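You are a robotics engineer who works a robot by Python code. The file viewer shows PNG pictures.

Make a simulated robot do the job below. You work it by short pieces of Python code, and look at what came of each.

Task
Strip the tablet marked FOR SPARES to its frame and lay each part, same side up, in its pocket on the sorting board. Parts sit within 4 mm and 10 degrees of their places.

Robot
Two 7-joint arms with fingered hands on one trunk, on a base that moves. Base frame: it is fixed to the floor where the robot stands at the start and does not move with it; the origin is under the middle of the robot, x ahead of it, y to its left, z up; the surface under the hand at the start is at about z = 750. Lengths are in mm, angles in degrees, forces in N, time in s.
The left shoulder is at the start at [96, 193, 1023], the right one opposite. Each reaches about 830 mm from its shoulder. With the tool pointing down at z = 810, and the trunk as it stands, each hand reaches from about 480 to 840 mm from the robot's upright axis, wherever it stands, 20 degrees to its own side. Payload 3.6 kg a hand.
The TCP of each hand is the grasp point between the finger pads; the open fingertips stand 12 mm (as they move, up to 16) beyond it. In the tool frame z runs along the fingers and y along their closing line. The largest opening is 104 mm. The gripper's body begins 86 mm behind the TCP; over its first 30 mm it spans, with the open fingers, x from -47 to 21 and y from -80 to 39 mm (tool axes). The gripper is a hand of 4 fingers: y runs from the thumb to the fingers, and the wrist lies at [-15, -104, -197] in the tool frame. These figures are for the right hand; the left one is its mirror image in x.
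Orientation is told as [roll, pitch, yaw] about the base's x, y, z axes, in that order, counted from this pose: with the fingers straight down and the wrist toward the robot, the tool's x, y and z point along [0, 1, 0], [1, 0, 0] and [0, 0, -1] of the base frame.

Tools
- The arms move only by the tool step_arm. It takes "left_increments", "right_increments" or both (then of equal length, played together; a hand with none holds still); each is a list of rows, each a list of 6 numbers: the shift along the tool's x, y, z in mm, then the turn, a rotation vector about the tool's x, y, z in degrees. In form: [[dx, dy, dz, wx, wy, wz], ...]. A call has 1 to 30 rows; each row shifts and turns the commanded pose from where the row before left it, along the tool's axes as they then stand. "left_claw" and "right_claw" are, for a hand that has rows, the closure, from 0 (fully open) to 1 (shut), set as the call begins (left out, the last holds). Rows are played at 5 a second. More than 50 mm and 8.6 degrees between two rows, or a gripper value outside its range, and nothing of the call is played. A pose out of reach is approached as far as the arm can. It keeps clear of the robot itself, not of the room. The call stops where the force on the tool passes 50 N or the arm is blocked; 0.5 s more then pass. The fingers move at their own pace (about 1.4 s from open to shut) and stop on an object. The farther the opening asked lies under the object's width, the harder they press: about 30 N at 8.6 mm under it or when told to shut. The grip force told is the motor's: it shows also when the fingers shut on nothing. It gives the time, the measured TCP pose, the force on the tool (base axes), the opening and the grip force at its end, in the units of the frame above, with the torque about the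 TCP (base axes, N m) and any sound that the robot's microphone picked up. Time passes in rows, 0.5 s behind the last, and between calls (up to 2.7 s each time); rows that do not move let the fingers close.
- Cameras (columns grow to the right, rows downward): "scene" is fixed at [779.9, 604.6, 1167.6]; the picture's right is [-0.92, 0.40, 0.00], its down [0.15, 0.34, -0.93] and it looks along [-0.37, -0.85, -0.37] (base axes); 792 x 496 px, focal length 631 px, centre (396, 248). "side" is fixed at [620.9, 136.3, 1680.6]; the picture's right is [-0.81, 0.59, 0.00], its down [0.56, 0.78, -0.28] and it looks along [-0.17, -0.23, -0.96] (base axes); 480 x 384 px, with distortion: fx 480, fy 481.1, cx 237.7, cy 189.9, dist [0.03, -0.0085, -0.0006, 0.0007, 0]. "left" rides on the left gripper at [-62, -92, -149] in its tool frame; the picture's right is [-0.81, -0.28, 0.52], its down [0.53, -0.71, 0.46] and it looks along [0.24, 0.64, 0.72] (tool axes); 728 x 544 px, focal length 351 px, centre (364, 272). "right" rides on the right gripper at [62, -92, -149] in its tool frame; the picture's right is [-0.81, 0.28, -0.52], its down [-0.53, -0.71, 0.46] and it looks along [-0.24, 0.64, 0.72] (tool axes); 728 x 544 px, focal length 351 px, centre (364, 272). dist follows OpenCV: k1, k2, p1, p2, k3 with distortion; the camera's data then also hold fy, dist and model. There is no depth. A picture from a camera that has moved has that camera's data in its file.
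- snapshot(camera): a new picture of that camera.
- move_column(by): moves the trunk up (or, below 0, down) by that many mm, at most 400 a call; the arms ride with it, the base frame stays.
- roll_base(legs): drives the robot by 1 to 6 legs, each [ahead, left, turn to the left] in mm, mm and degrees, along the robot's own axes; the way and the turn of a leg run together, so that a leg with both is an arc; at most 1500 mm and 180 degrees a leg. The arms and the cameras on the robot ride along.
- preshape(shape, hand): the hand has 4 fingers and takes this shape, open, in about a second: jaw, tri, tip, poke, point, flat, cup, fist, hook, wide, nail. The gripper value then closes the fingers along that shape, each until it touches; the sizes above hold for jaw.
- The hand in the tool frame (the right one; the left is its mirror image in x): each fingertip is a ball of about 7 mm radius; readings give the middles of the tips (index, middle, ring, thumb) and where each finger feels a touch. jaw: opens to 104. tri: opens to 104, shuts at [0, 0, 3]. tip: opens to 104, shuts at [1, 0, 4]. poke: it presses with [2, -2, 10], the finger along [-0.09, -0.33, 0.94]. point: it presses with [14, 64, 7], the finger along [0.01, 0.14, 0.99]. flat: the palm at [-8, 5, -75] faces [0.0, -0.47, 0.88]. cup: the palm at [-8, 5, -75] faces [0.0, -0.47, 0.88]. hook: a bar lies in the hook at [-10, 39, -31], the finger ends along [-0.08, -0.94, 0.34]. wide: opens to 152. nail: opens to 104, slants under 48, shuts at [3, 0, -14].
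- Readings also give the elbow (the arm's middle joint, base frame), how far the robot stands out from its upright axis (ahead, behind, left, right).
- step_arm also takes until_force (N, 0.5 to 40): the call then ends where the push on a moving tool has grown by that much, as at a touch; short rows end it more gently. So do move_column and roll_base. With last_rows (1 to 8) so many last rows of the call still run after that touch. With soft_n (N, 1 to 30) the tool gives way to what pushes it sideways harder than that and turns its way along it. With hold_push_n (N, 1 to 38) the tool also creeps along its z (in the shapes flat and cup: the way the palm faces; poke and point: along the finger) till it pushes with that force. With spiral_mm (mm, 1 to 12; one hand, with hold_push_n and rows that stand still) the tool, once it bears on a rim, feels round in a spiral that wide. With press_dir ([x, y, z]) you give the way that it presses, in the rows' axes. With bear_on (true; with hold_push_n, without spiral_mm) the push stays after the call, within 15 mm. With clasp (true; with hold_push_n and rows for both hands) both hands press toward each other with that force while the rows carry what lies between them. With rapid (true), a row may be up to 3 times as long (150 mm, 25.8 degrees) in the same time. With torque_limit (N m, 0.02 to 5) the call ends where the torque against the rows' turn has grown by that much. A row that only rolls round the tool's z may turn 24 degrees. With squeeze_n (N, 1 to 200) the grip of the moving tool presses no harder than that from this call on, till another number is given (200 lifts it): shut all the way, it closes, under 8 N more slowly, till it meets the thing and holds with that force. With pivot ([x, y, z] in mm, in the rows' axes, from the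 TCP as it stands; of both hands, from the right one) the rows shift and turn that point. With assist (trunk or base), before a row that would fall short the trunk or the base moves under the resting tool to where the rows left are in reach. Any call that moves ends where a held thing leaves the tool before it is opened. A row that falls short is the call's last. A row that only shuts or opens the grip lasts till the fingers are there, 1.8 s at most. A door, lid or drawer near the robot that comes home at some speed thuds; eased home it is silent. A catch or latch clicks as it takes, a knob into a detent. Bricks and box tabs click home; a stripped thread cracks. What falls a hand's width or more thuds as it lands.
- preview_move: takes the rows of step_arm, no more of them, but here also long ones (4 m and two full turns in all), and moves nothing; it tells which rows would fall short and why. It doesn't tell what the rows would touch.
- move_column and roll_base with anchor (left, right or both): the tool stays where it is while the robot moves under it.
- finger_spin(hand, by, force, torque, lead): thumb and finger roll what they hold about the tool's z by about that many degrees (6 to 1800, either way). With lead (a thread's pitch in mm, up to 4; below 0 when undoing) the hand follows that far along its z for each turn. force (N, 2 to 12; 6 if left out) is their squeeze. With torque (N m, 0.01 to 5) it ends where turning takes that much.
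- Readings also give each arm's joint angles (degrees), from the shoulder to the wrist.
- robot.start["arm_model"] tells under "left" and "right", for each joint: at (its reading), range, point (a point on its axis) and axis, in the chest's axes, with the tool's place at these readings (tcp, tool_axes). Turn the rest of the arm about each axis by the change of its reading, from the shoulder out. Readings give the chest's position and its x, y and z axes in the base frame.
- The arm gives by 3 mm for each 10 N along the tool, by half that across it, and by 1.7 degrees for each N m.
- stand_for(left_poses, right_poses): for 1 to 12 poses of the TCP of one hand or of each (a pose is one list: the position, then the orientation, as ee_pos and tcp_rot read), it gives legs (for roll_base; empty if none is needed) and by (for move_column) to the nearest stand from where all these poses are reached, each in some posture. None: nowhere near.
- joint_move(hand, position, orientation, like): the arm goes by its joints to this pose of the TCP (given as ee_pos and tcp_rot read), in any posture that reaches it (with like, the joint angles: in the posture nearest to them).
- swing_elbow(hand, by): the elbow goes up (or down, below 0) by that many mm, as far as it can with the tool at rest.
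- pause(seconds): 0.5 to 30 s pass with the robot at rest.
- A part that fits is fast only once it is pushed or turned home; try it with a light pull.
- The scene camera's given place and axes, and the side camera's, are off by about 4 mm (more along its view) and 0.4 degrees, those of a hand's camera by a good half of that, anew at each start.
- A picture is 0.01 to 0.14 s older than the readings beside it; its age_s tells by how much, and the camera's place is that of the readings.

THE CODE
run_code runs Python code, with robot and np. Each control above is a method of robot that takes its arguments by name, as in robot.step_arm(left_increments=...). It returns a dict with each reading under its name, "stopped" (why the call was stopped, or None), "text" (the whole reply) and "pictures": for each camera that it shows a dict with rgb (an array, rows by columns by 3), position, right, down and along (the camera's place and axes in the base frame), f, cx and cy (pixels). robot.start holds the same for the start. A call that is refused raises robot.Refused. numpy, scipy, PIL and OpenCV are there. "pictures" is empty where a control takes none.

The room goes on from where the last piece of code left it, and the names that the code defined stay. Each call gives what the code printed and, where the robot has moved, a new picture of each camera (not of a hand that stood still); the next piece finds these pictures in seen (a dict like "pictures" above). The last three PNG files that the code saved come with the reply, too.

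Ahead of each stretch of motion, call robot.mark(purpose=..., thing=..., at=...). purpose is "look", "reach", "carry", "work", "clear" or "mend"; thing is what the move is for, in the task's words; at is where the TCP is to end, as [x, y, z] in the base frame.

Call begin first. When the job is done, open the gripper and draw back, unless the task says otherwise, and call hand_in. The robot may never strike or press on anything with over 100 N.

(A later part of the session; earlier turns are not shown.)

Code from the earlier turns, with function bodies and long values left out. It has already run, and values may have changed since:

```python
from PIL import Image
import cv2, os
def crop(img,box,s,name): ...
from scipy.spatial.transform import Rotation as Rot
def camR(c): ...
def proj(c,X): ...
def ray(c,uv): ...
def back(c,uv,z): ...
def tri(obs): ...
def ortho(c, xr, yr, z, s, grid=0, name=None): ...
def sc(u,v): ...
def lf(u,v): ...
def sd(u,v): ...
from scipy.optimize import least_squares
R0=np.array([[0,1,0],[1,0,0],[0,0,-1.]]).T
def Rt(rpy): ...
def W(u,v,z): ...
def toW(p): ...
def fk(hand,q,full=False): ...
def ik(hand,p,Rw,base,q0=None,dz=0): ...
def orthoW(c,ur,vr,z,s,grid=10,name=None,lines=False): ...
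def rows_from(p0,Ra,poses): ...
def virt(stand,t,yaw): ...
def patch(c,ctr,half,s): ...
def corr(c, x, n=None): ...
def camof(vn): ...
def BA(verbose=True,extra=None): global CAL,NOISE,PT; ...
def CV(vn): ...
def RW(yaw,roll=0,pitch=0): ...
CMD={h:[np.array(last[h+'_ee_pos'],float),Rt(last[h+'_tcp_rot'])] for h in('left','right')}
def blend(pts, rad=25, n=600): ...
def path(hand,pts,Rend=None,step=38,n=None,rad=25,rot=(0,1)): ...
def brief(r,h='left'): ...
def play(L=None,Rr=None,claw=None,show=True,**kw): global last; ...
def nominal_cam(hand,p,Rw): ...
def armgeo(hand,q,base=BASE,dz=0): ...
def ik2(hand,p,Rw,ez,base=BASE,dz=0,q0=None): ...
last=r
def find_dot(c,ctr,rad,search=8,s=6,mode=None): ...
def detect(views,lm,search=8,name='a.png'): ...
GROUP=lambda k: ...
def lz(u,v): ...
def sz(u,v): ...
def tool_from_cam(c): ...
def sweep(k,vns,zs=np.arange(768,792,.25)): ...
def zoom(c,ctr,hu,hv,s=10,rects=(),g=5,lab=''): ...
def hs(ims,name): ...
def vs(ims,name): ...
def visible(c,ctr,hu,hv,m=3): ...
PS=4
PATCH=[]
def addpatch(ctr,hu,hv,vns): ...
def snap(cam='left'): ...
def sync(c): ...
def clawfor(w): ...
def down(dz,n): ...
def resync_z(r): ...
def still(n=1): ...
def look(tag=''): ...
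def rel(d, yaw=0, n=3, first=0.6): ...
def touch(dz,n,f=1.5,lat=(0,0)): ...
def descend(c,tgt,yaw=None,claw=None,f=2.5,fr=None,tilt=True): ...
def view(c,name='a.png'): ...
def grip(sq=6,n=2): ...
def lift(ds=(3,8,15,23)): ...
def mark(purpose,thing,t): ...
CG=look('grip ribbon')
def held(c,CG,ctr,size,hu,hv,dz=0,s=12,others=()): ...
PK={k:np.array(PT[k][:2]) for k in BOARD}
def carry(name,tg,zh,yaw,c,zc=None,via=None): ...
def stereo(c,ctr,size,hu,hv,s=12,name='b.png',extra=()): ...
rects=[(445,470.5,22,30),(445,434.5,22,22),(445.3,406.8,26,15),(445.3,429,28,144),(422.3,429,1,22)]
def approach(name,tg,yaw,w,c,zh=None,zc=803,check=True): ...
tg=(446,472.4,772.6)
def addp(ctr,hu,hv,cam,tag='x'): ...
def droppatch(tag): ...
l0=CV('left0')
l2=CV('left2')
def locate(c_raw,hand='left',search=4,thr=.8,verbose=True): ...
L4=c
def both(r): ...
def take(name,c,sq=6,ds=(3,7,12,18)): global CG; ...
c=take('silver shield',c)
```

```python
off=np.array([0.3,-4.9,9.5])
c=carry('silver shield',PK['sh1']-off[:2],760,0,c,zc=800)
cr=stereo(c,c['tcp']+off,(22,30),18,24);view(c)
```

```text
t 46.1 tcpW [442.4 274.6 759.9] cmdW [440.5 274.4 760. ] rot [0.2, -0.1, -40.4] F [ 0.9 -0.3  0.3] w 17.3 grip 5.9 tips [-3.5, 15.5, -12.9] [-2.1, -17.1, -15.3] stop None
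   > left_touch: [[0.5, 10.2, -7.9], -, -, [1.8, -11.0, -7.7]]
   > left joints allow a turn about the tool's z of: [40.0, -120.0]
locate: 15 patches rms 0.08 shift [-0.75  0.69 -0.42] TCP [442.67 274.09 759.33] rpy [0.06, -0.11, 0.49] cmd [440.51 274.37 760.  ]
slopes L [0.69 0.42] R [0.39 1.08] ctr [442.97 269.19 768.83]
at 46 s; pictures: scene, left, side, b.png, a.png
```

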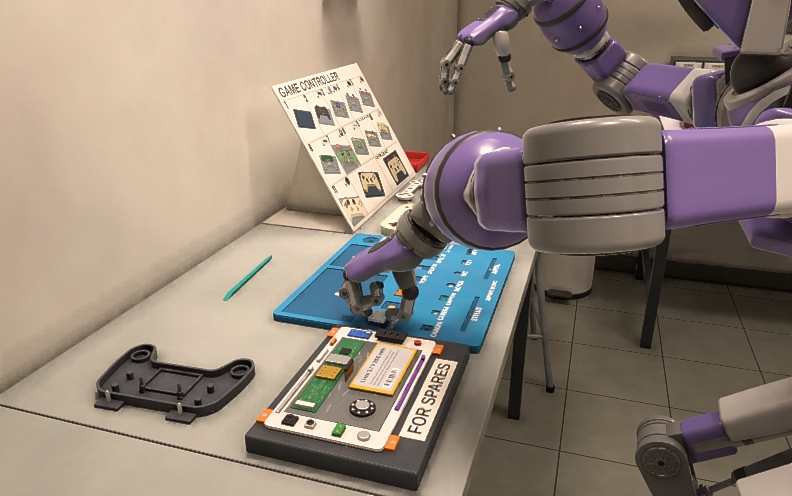

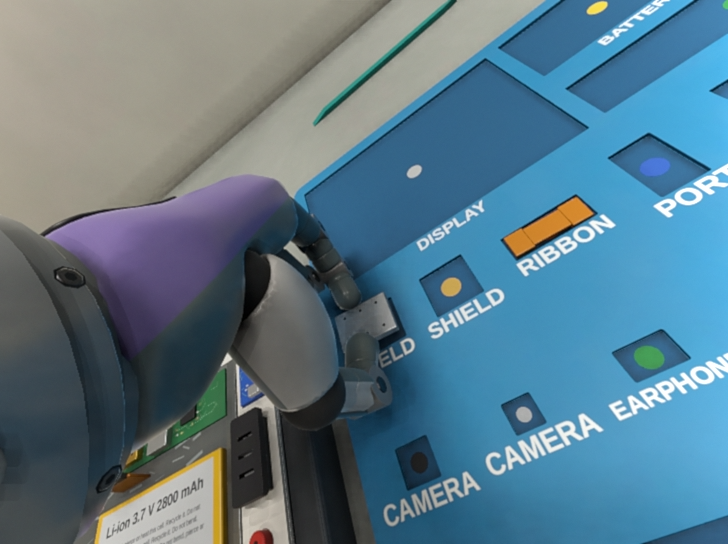

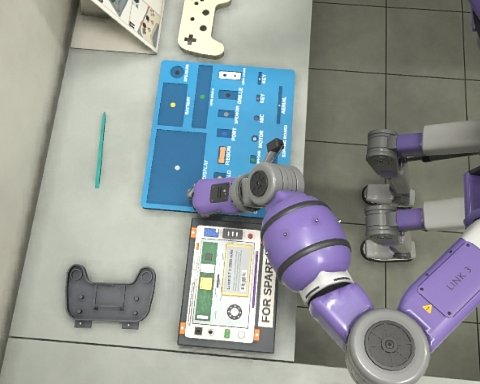

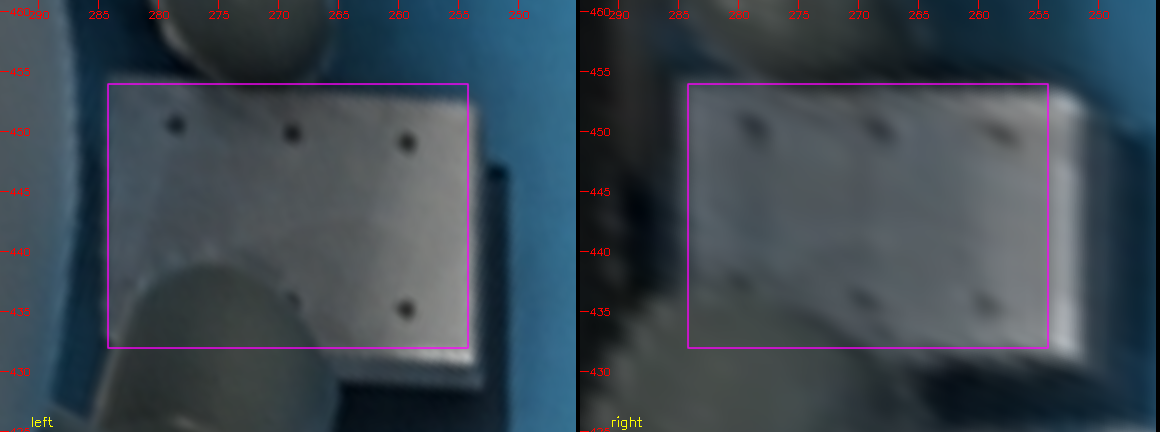

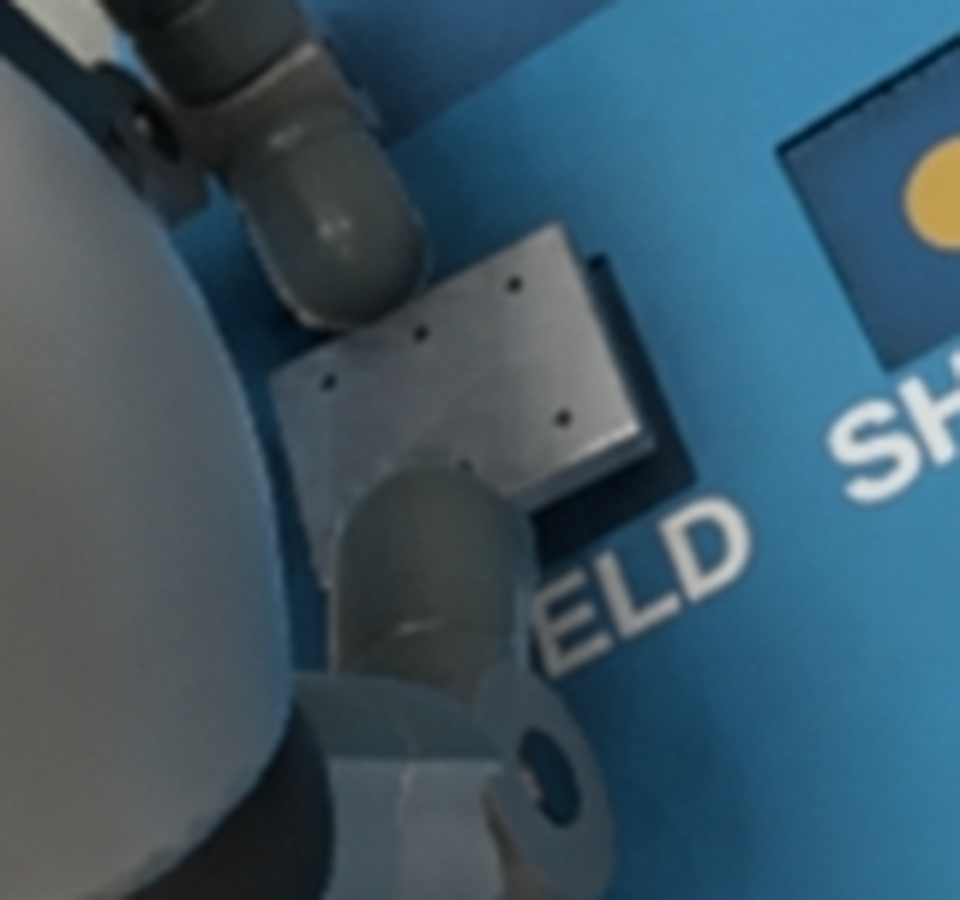

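```python
def setdown(c,lat,dz,yaw=0,f=2.0,n=None):
    n=n or int(np.ceil(dz/.9));p,Rw=CMD['left'];Rn=Rot.from_euler('z',yaw,degrees=True).as_matrix()@Rw
    L=[(p+W(lat[0],lat[1],-dz*(i+.5)/(n+.5)),Rn) for i in range(n+1)]
    r=play(L,until_force=f);return look('touch')
off=np.array([442.9,269.1,768.7])-c['tcp']
c=setdown(c,(-1.85,.35),5.6,-.3);print('err',(c['tcp']+off)[:2]-PK['sh1'])
cr=stereo(c,(*PK['sh1'],c['tcp'][2]+off[2]),(22,30),18,24)
```

```text
t 47.9 tcpW [441.3 275.4 755.7] cmdW [438.7 274.7 754.4] rot [0.0, -0.2, -41.0] F [-0.7 -0.4 -0.1] w 16.7 grip 6.4 tips [-3.7, 15.4, -14.5] [-2.8, -17.5, -14.7] stop None
   > left_touch: [[0.0, 10.4, -7.7], -, -, [0.2, -11.7, -6.8]]
   > left joints allow a turn about the tool's z of: [40.0, -120.0]
locate: 15 patches rms 0.08 shift [-0.3   1.76 -1.13] TCP [440.98 274.38 754.56] rpy [0.01, -0.11, -0.04] cmd [438.66 274.72 754.4 ]
err [ 0.40312137 -0.07865584]
slopes L [0.69 0.41] R [0.38 1.07] ctr [440.81 269.47 763.93]
at 48 s; pictures: scene, left, side, b.png
```

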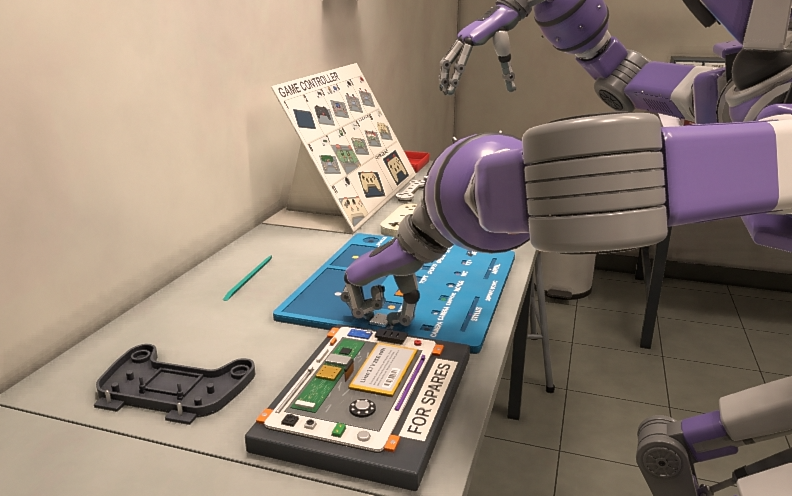

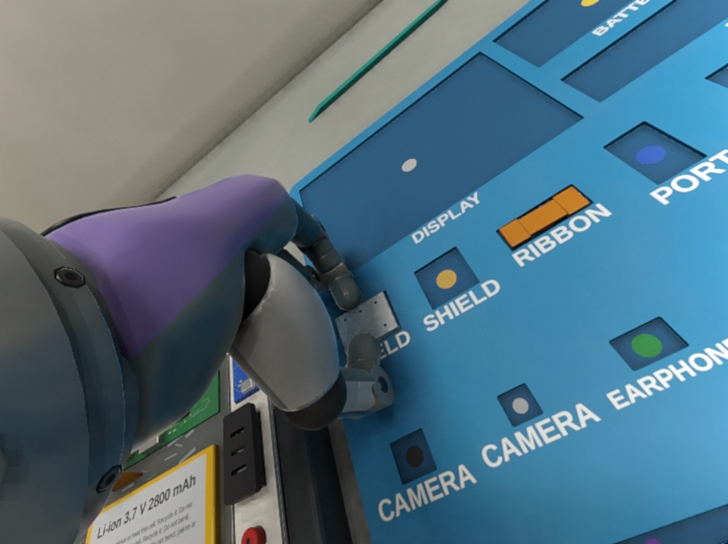

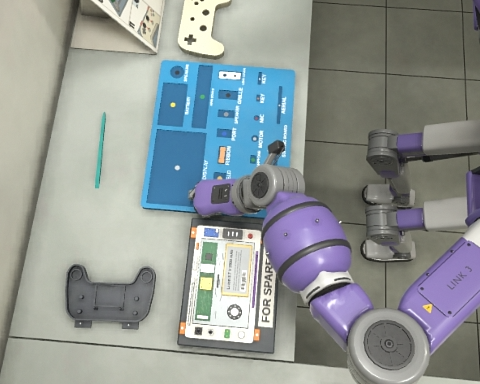

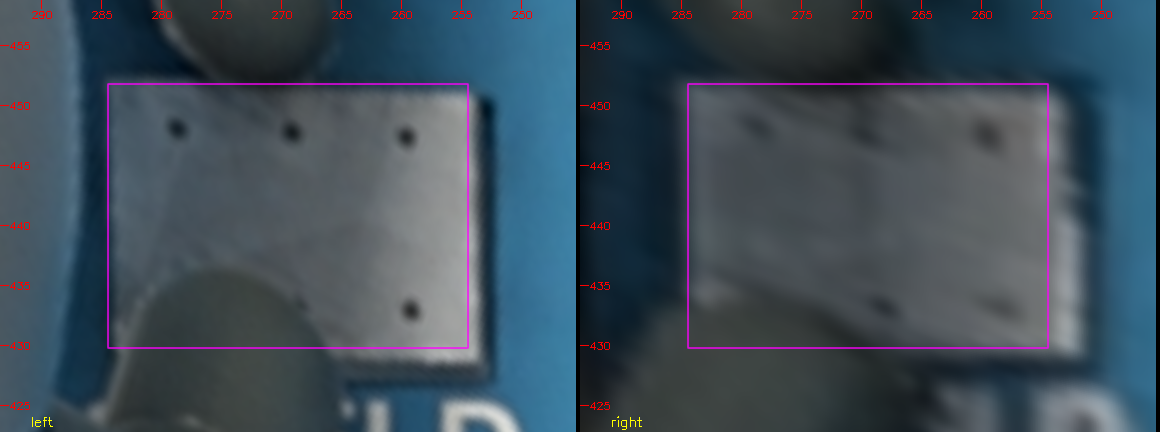

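```python
def release(name,w,c):
    mark('clear',name,c['tcp']);play(still(1),claw=clawfor(w));return look('open')
c=release('silver shield',25,c)
cr=stereo(c,(*PK['sh1'],762.3),(22,30),18,24)
```

```text
t 49.1 tcpW [441.3 275.2 755.7] cmdW [438.7 274.7 754.4] rot [0.0, -0.2, -41.0] F [ 0.  -0.6  0.5] w 23.9 grip 0.1 tips [-1.5, 18.7, -14.2] [-3.3, -20.3, -14.3] stop None
   > left_mean force: [-0.16, 0.32, 0.16]
   > left joints allow a turn about the tool's z of: [40.0, -120.0]
locate: 15 patches rms 0.08 shift [-0.23  1.66 -1.13] TCP [441.01 274.21 754.58] rpy [0.01, -0.12, -0.04] cmd [438.66 274.72 754.4 ]
slopes L [0.68 0.41] R [0.38 1.07] ctr [440.81 269.47 762.3 ]
at 49 s; pictures: scene, left, side, b.png
```

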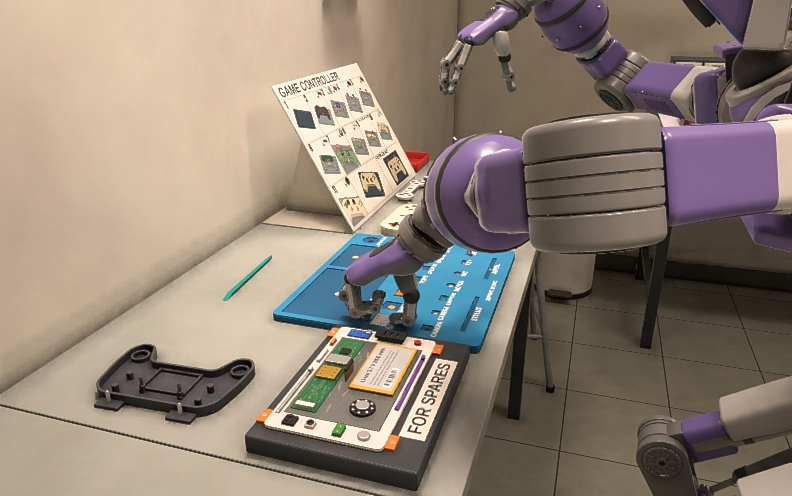

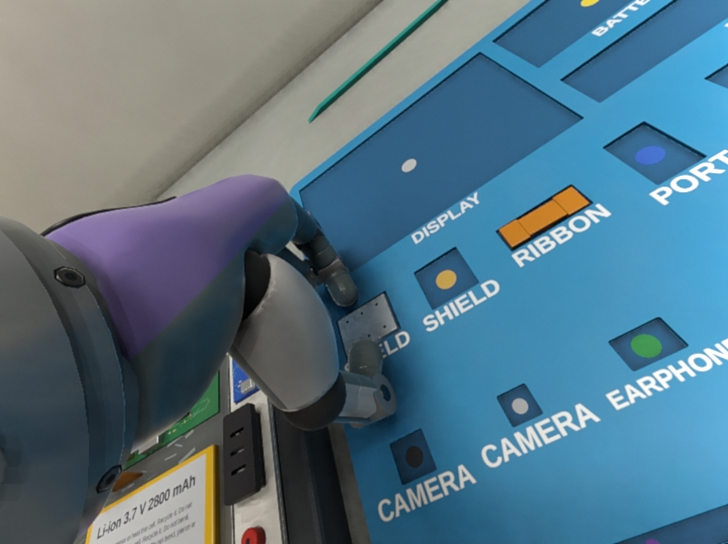

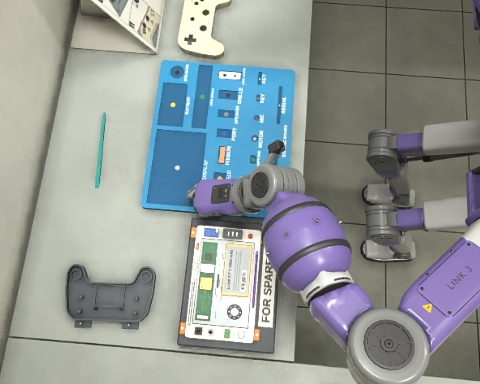

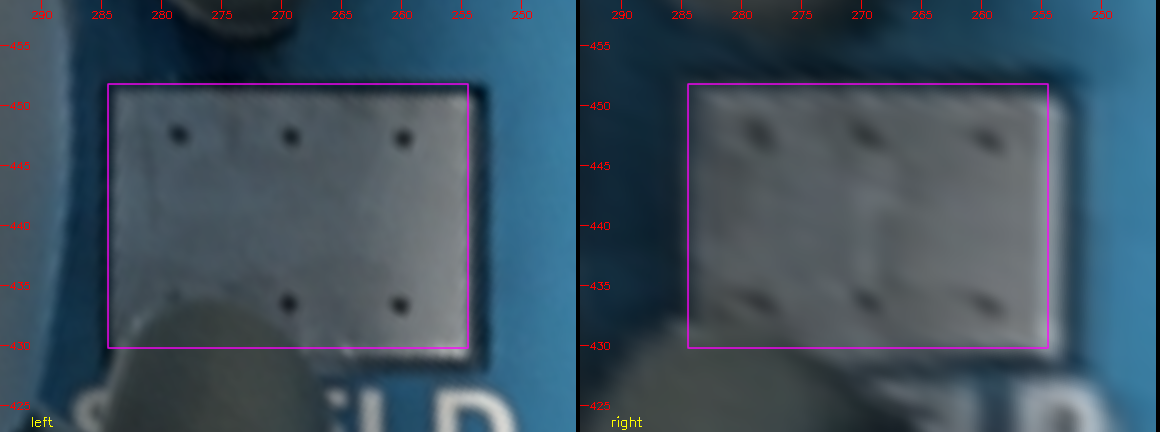

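```python
droppatch('battery');droppatch('sh2');droppatch('main')
for v in (432,412,392,373): addp((402,v,781.5),5,9,L4,'battery')
for v in (435,415,395): addp((386,v,781.5),6,9,L4,'battery')
addp((374,430,781.5),6,14,L4,'battery');addp((445,384.5,779.7),9,9,L4,'main');addp((445,434.4,782.6),10,10,L4,'sh2')
tg=(446.8,435.6,772.6)
c=approach('gold shield',tg,-43,31.5,c,zh=787.5,zc=803);view(c)
```

```text
t 51.6 tcpW [446.4 437.2 786.1] cmdW [446.8 435.6 787.5] rot [-0.3, -0.1, -84.0] F [ 0.6 -1.5 -0.7] w 30.7 grip 0.0 tips [-2.0, 22.5, -14.6] [-1.6, -24.1, -13.7] stop None
   > left joints allow a turn about the tool's z of: [130.0, -210.0]
[140.8, 72.1, -114.2, 91.6, 114.3, -46.2, -34.0] [ 103.  581. 1037.]
locate: 32 patches rms 0.11 shift [-0.35  1.42  0.05] TCP [445.62 436.19 785.9 ] rpy [-0.28, -0.14, -42.95] cmd [446.8 435.6 787.5]
at 52 s; pictures: scene, left, side, a.png
```

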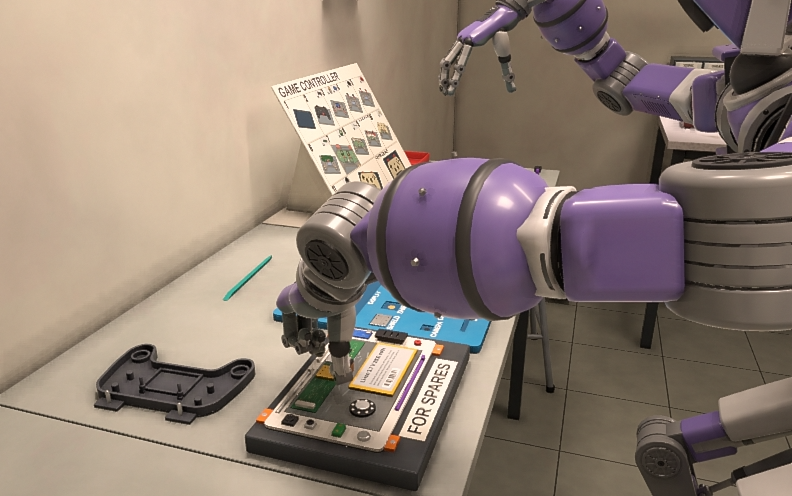

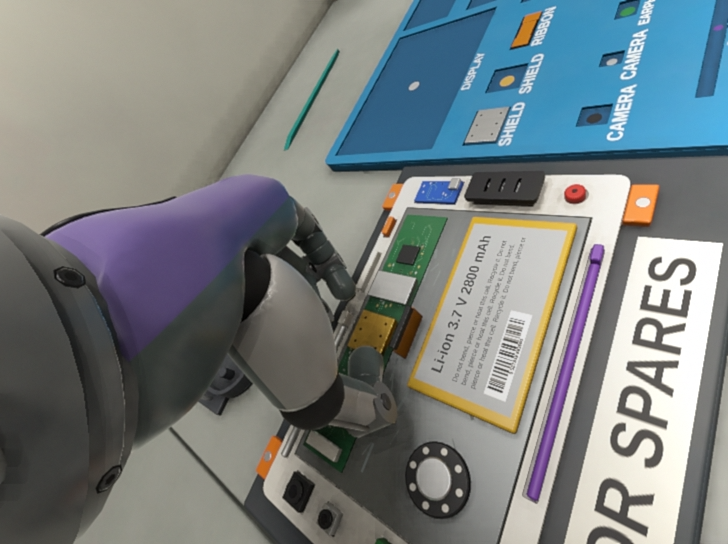

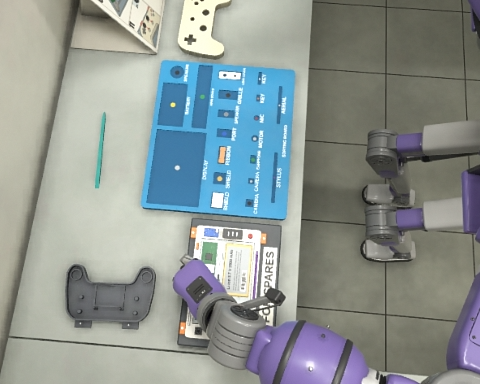

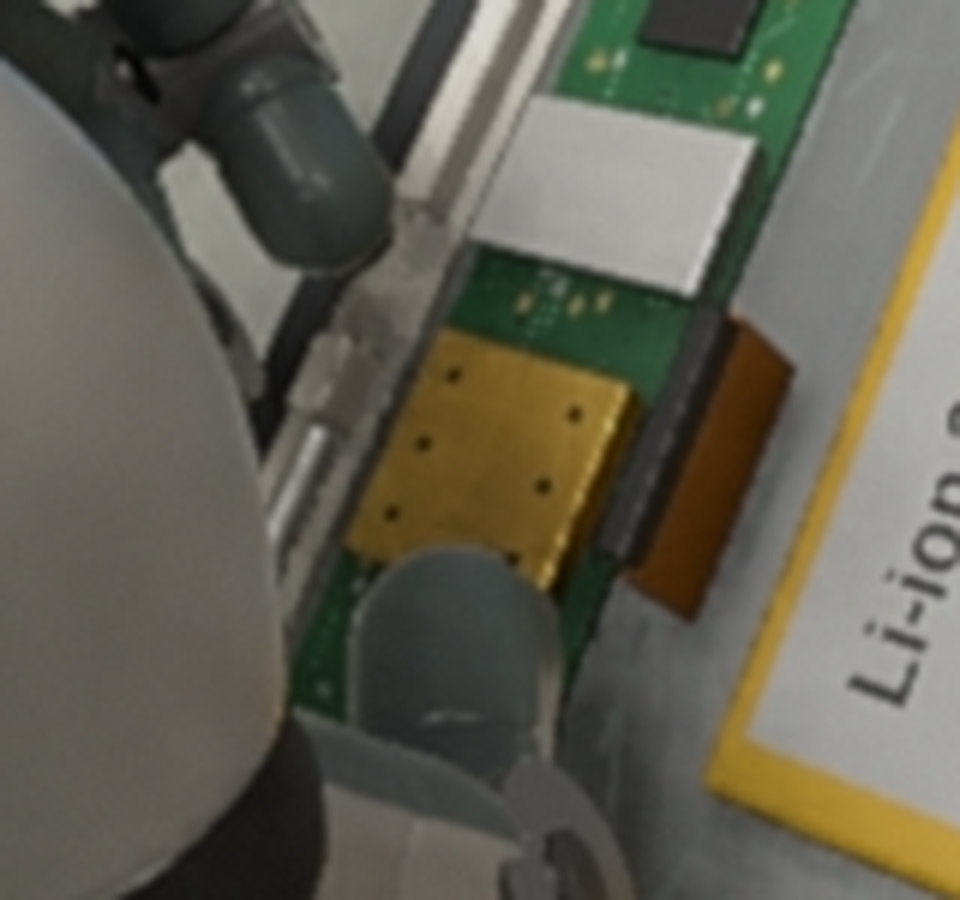

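```python
L5=c
r=descend(c,(446.7,435.7,772.8),-43,f=2.0,fr=[.1,.3,.55,.72,.83,.9,.95,1]);c=look('at sh2');view(c)
def tipsW(c,r=None):
    r=r or last;return [toW(W(*c['tcp'])+c['R']@np.array(r['left_fingertips'][i])).round(1) for i in(0,3)]
print(tipsW(c))
Image.fromarray(zoom(c,(445,434,782.6),30,30,13,[(445,434.4,22,22)]+[(t[0],t[1],14) for t in tipsW(c)])).save('b.png')
```

```text
t 53.5 tcpW [446.8 436.7 774.6] cmdW [447.9 435.1 774.4] rot [0.6, 0.0, -83.9] F [0. 0. 0.] w 30.7 grip 0.2 tips [-2.0, 22.5, -14.6] [-1.6, -24.1, -13.7] stop None
   > left joints allow a turn about the tool's z of: [130.0, -210.0]
locate: 30 patches rms 0.11 shift [-0.32  1.68 -1.13] TCP [447.18 435.7  774.73] rpy [0.44, 0.01, -42.92] cmd [447.88 435.11 774.4 ]
[array([462.2, 418.8, 789.3]), array([428.4, 450.9, 788.4])]
at 54 s; pictures: scene, left, side, a.png, b.png
```

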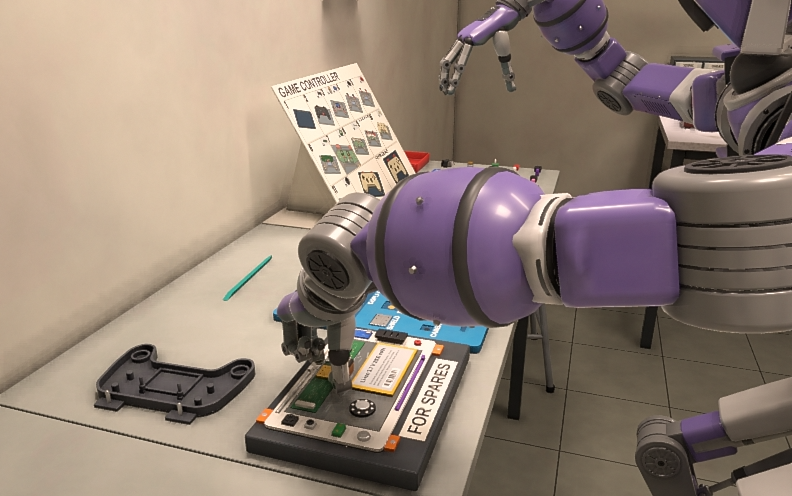

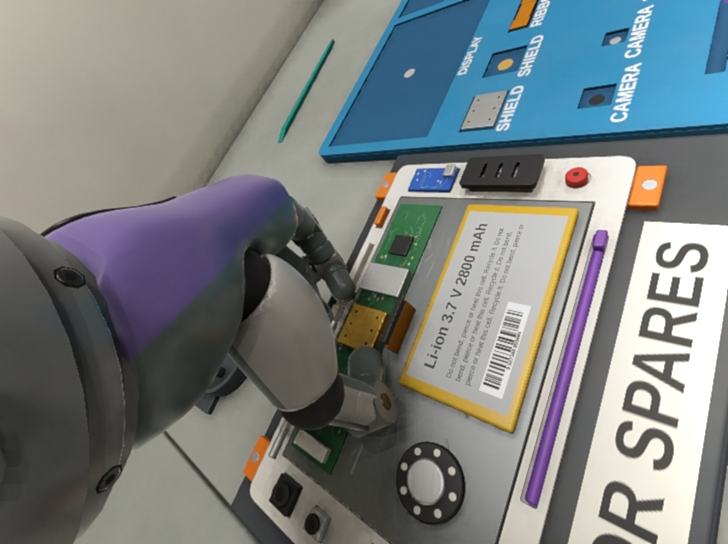

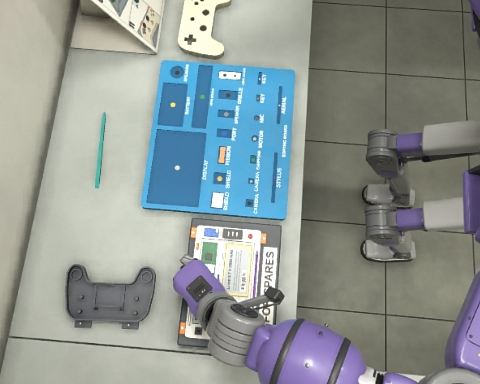

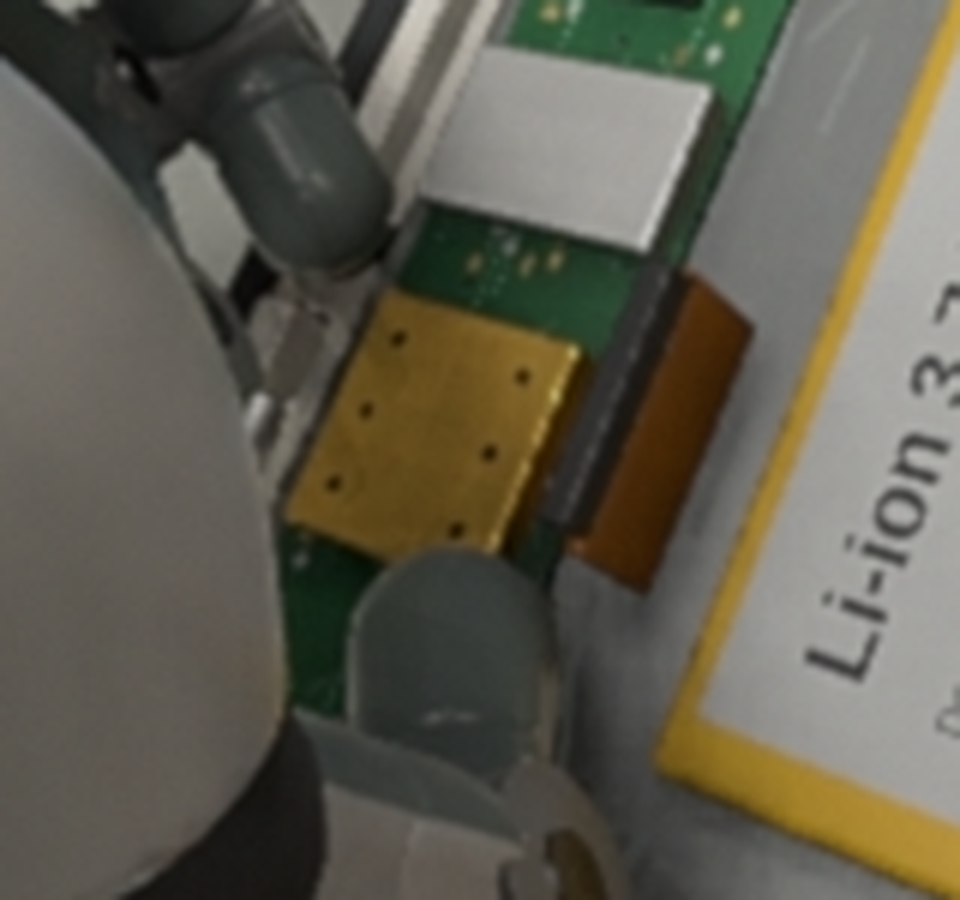

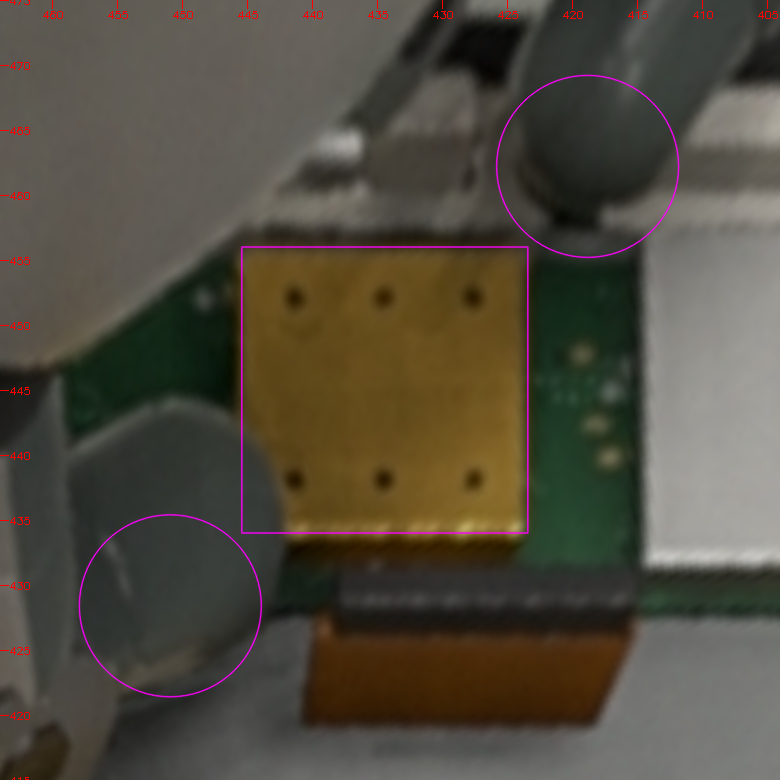

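```python
r=touch(2.4,4,2.0,(-.3,0));c=look('at sh2');view(c);print(tipsW(c))
```

```text
t 54.7 tcpW [447.1 436.2 773.2] cmdW [447.6 435.1 772. ] rot [0.6, -0.1, -83.9] F [-0.5  0.1  0.4] w 30.7 grip 0.1 tips [-2.0, 22.5, -14.6] [-1.6, -24.1, -13.7] stop None
   > left_touch: [[-6.8, 19.8, -5.7], -, -, -]
   > left joints allow a turn about the tool's z of: [130.0, -210.0]
locate: 28 patches rms 0.12 shift [-0.13  1.91  0.4 ] TCP [446.96 436.46 772.75] rpy [0.44, 0.01, -42.94] cmd [447.58 435.11 772.  ]
[array([462. , 419.6, 787.3]), array([428.2, 451.6, 786.4])]
at 55 s; pictures: scene, side, a.png
```

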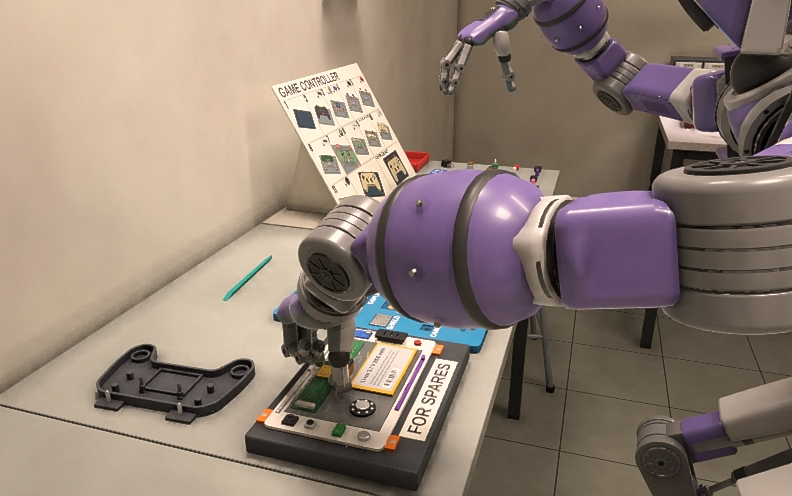

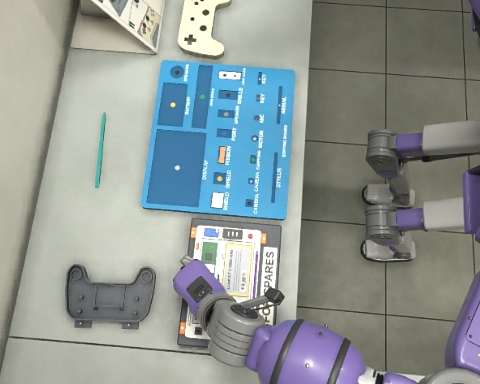

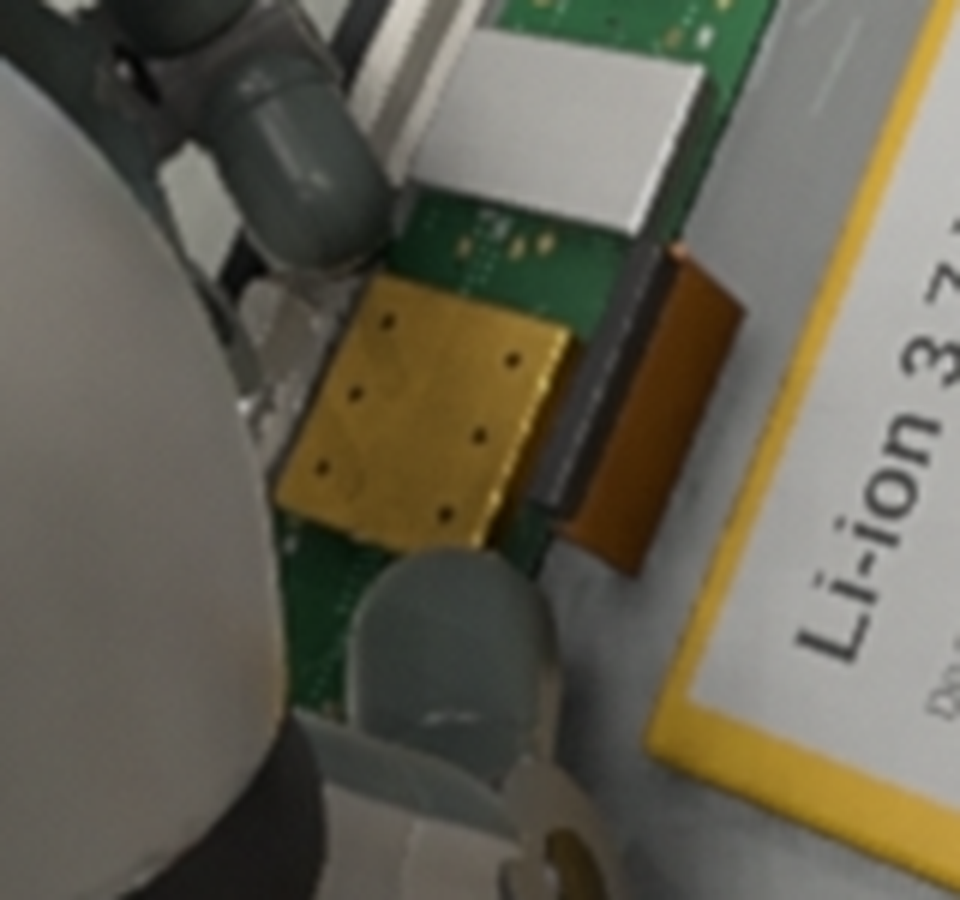

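```python
droppatch('sh2')
mark('work','gold shield',c['tcp'])
r=grip(6);CG=look('grip sh2');view(CG)
Image.fromarray(zoom(CG,(445,434,782.6),25,25,13,[(445,434.4,22,22)])).save('b.png')
```

```text
t 56.0 tcpW [447.1 436.1 773.5] cmdW [447.6 435.1 772. ] rot [0.5, -0.1, -83.9] F [0.2 1.9 3. ] w 24.9 grip 5.0 tips [-3.9, 18.9, -14.4] [-2.1, -21.4, -14.2] stop None
   > left_mean force: [0.68, 0.45, 1.57]
   > left_touch: [[-3.4, 15.0, -10.4], -, -, [-3.2, -15.8, -10.4]]
   > left joints allow a turn about the tool's z of: [130.0, -210.0]
locate: 28 patches rms 0.11 shift [-0.11  1.72  0.19] TCP [447.02 436.38 772.92] rpy [0.42, 0.01, -42.9] cmd [447.58 435.11 772.  ]
at 56 s; pictures: scene, left, side, a.png, b.png
```

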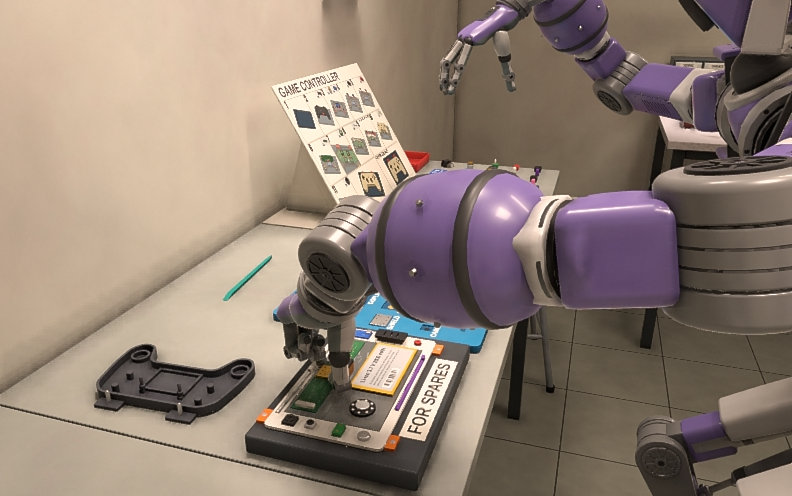

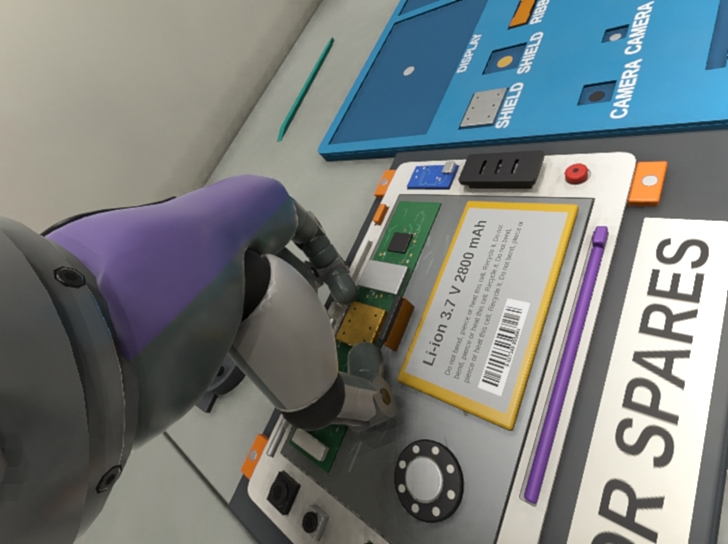

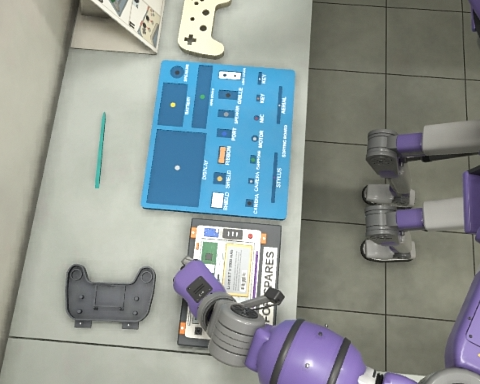

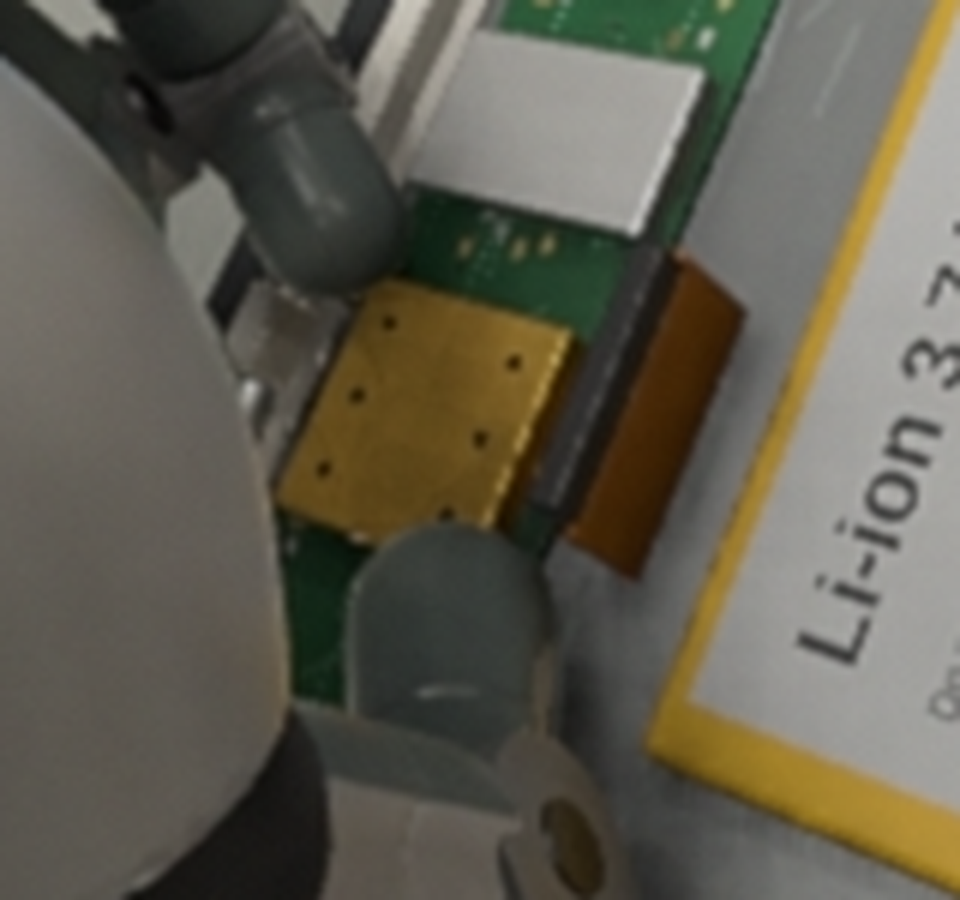

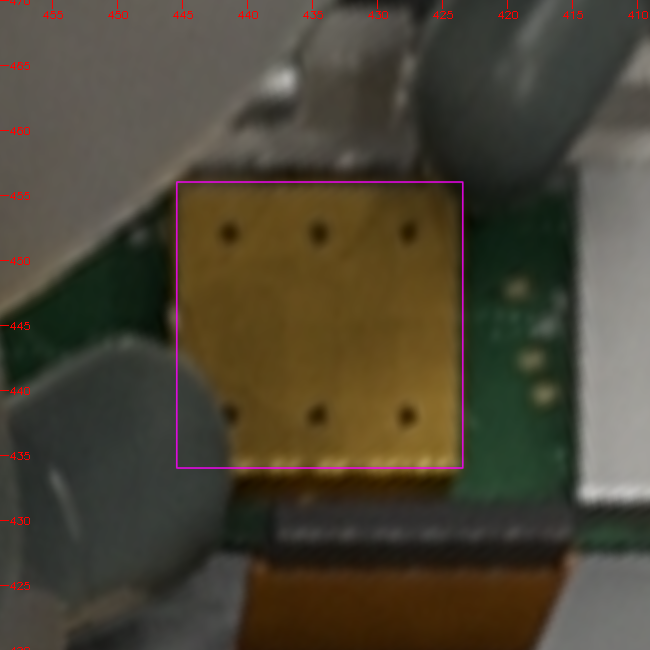

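```python
mark('carry','gold shield',CG['tcp']+[0,0,6.5])
r=lift((2,4,5.5,6.5));c=look('lift sh2');view(c)
hs(held(c,CG,(445,434.4,782.6),(22,22),20,20),'b.png');
```

```text
t 57.2 tcpW [445.9 438.2 779. ] cmdW [447.6 435.1 778.5] rot [0.5, 0.0, -83.9] F [-0.3 -0.1  0.2] w 24.2 grip 5.8 tips [-2.0, 19.2, -13.7] [-2.5, -21.7, -14.9] stop None
   > left_touch: [[-3.6, 15.0, -6.8], -, -, [-2.1, -16.5, -8.1]]
   > left joints allow a turn about the tool's z of: [130.0, -210.0]
   > heard: pop
locate: 30 patches rms 0.11 shift [-0.33  1.27  0.13] TCP [445.9  436.24 778.6 ] rpy [0.38, 0.02, -42.89] cmd [447.58 435.11 778.5 ]
expected [443.9 434.3 788.3]
at 57 s; pictures: scene, left, side, a.png, b.png
```

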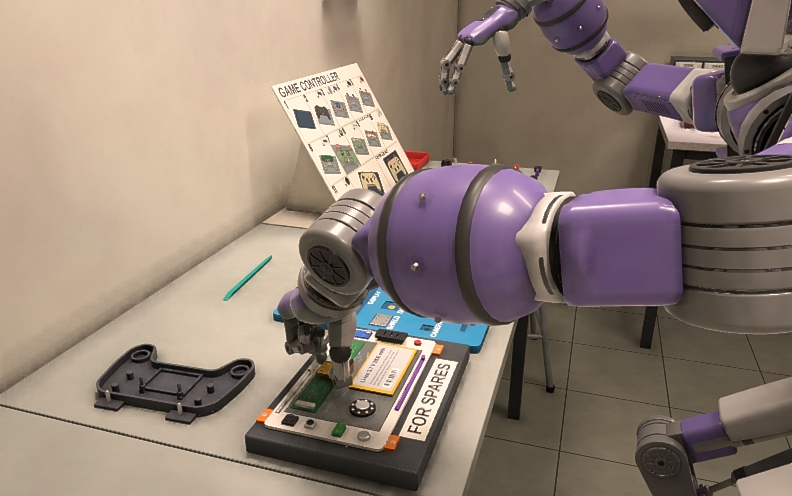

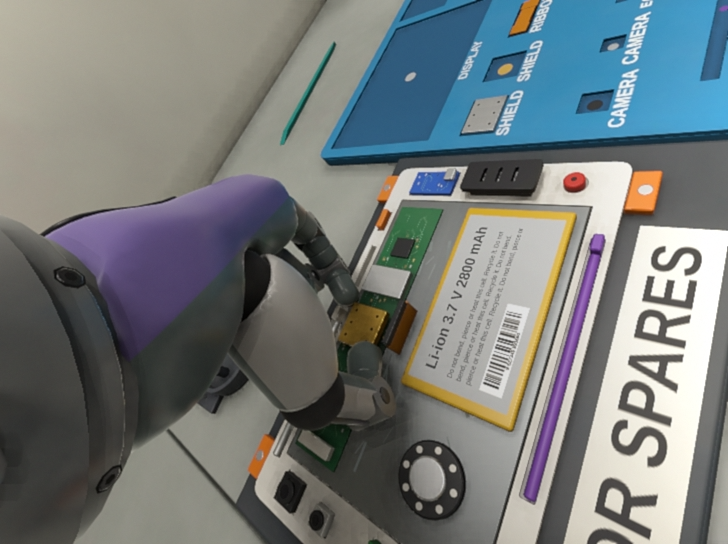

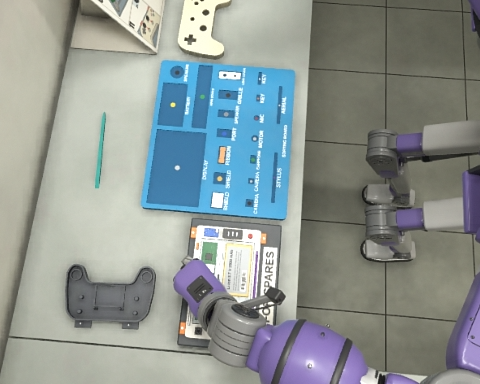

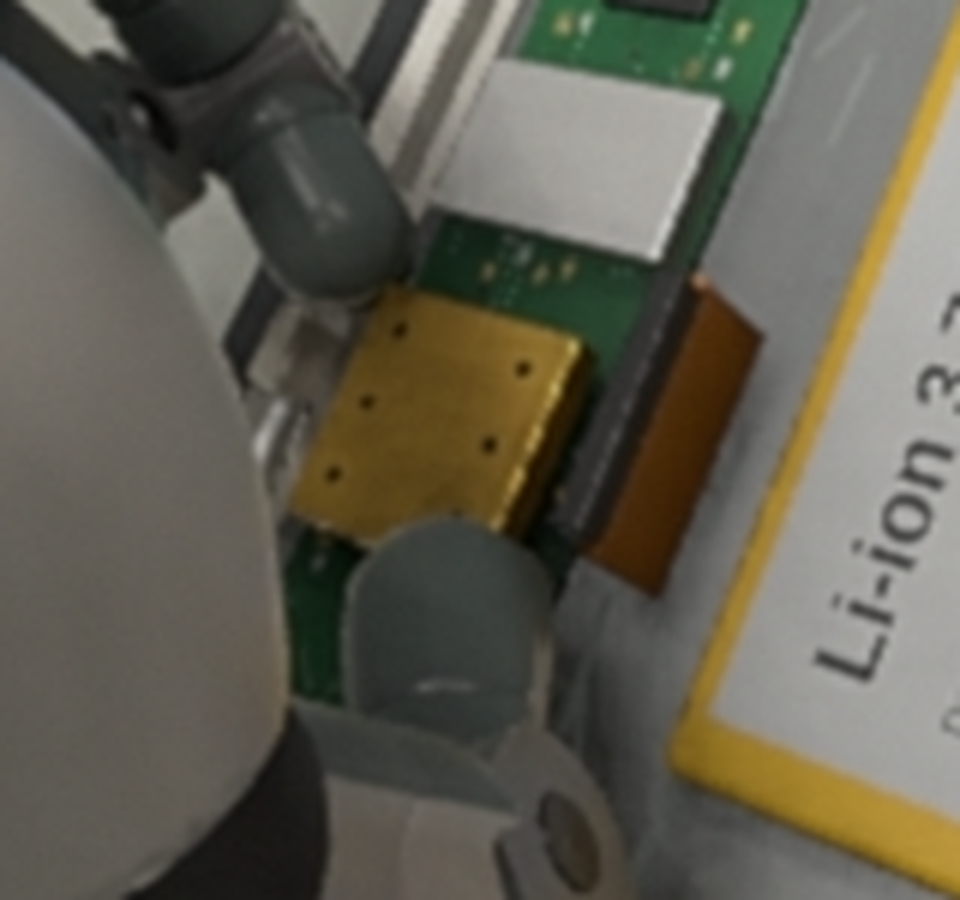

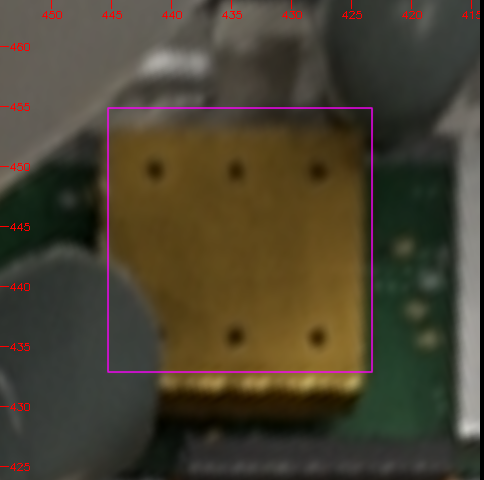

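```python
off=np.array([-2.0,-1.9,8.2]);tg=PK['sh2']-off[:2];p=c['tcp']
c=carry('gold shield',tg,760,-43,c,via=[W(p[0],p[1],806),W(tg[0],tg[1]+30,792),W(*tg,771)])
cr=stereo(c,c['tcp']+off,(22,22),18,20);view(c)
```

```text
t 59.7 tcpW [441.3 224.7 760.7] cmdW [442.9 225.4 760. ] rot [-0.2, -0.1, -83.8] F [-0.4 -0.6  1.1] w 23.7 grip 6.3 tips [-2.0, 19.2, -13.7] [-2.5, -21.7, -14.9] stop None
   > left_touch: [[-4.4, 15.0, -6.9], -, -, [-1.9, -15.8, -8.4]]
   > left joints allow a turn about the tool's z of: [0.0, -160.0]
locate: 26 patches rms 0.1 shift [ 1.05  0.76 -1.29] TCP [442.76 224.27 760.  ] rpy [-0.27, 0.02, -42.93] cmd [442.88 225.42 760.  ]
slopes L [ 0.78 -0.16] R [0.38 0.97] ctr [440.76 222.37 768.2 ]
at 60 s; pictures: scene, left, side, b.png, a.png
```

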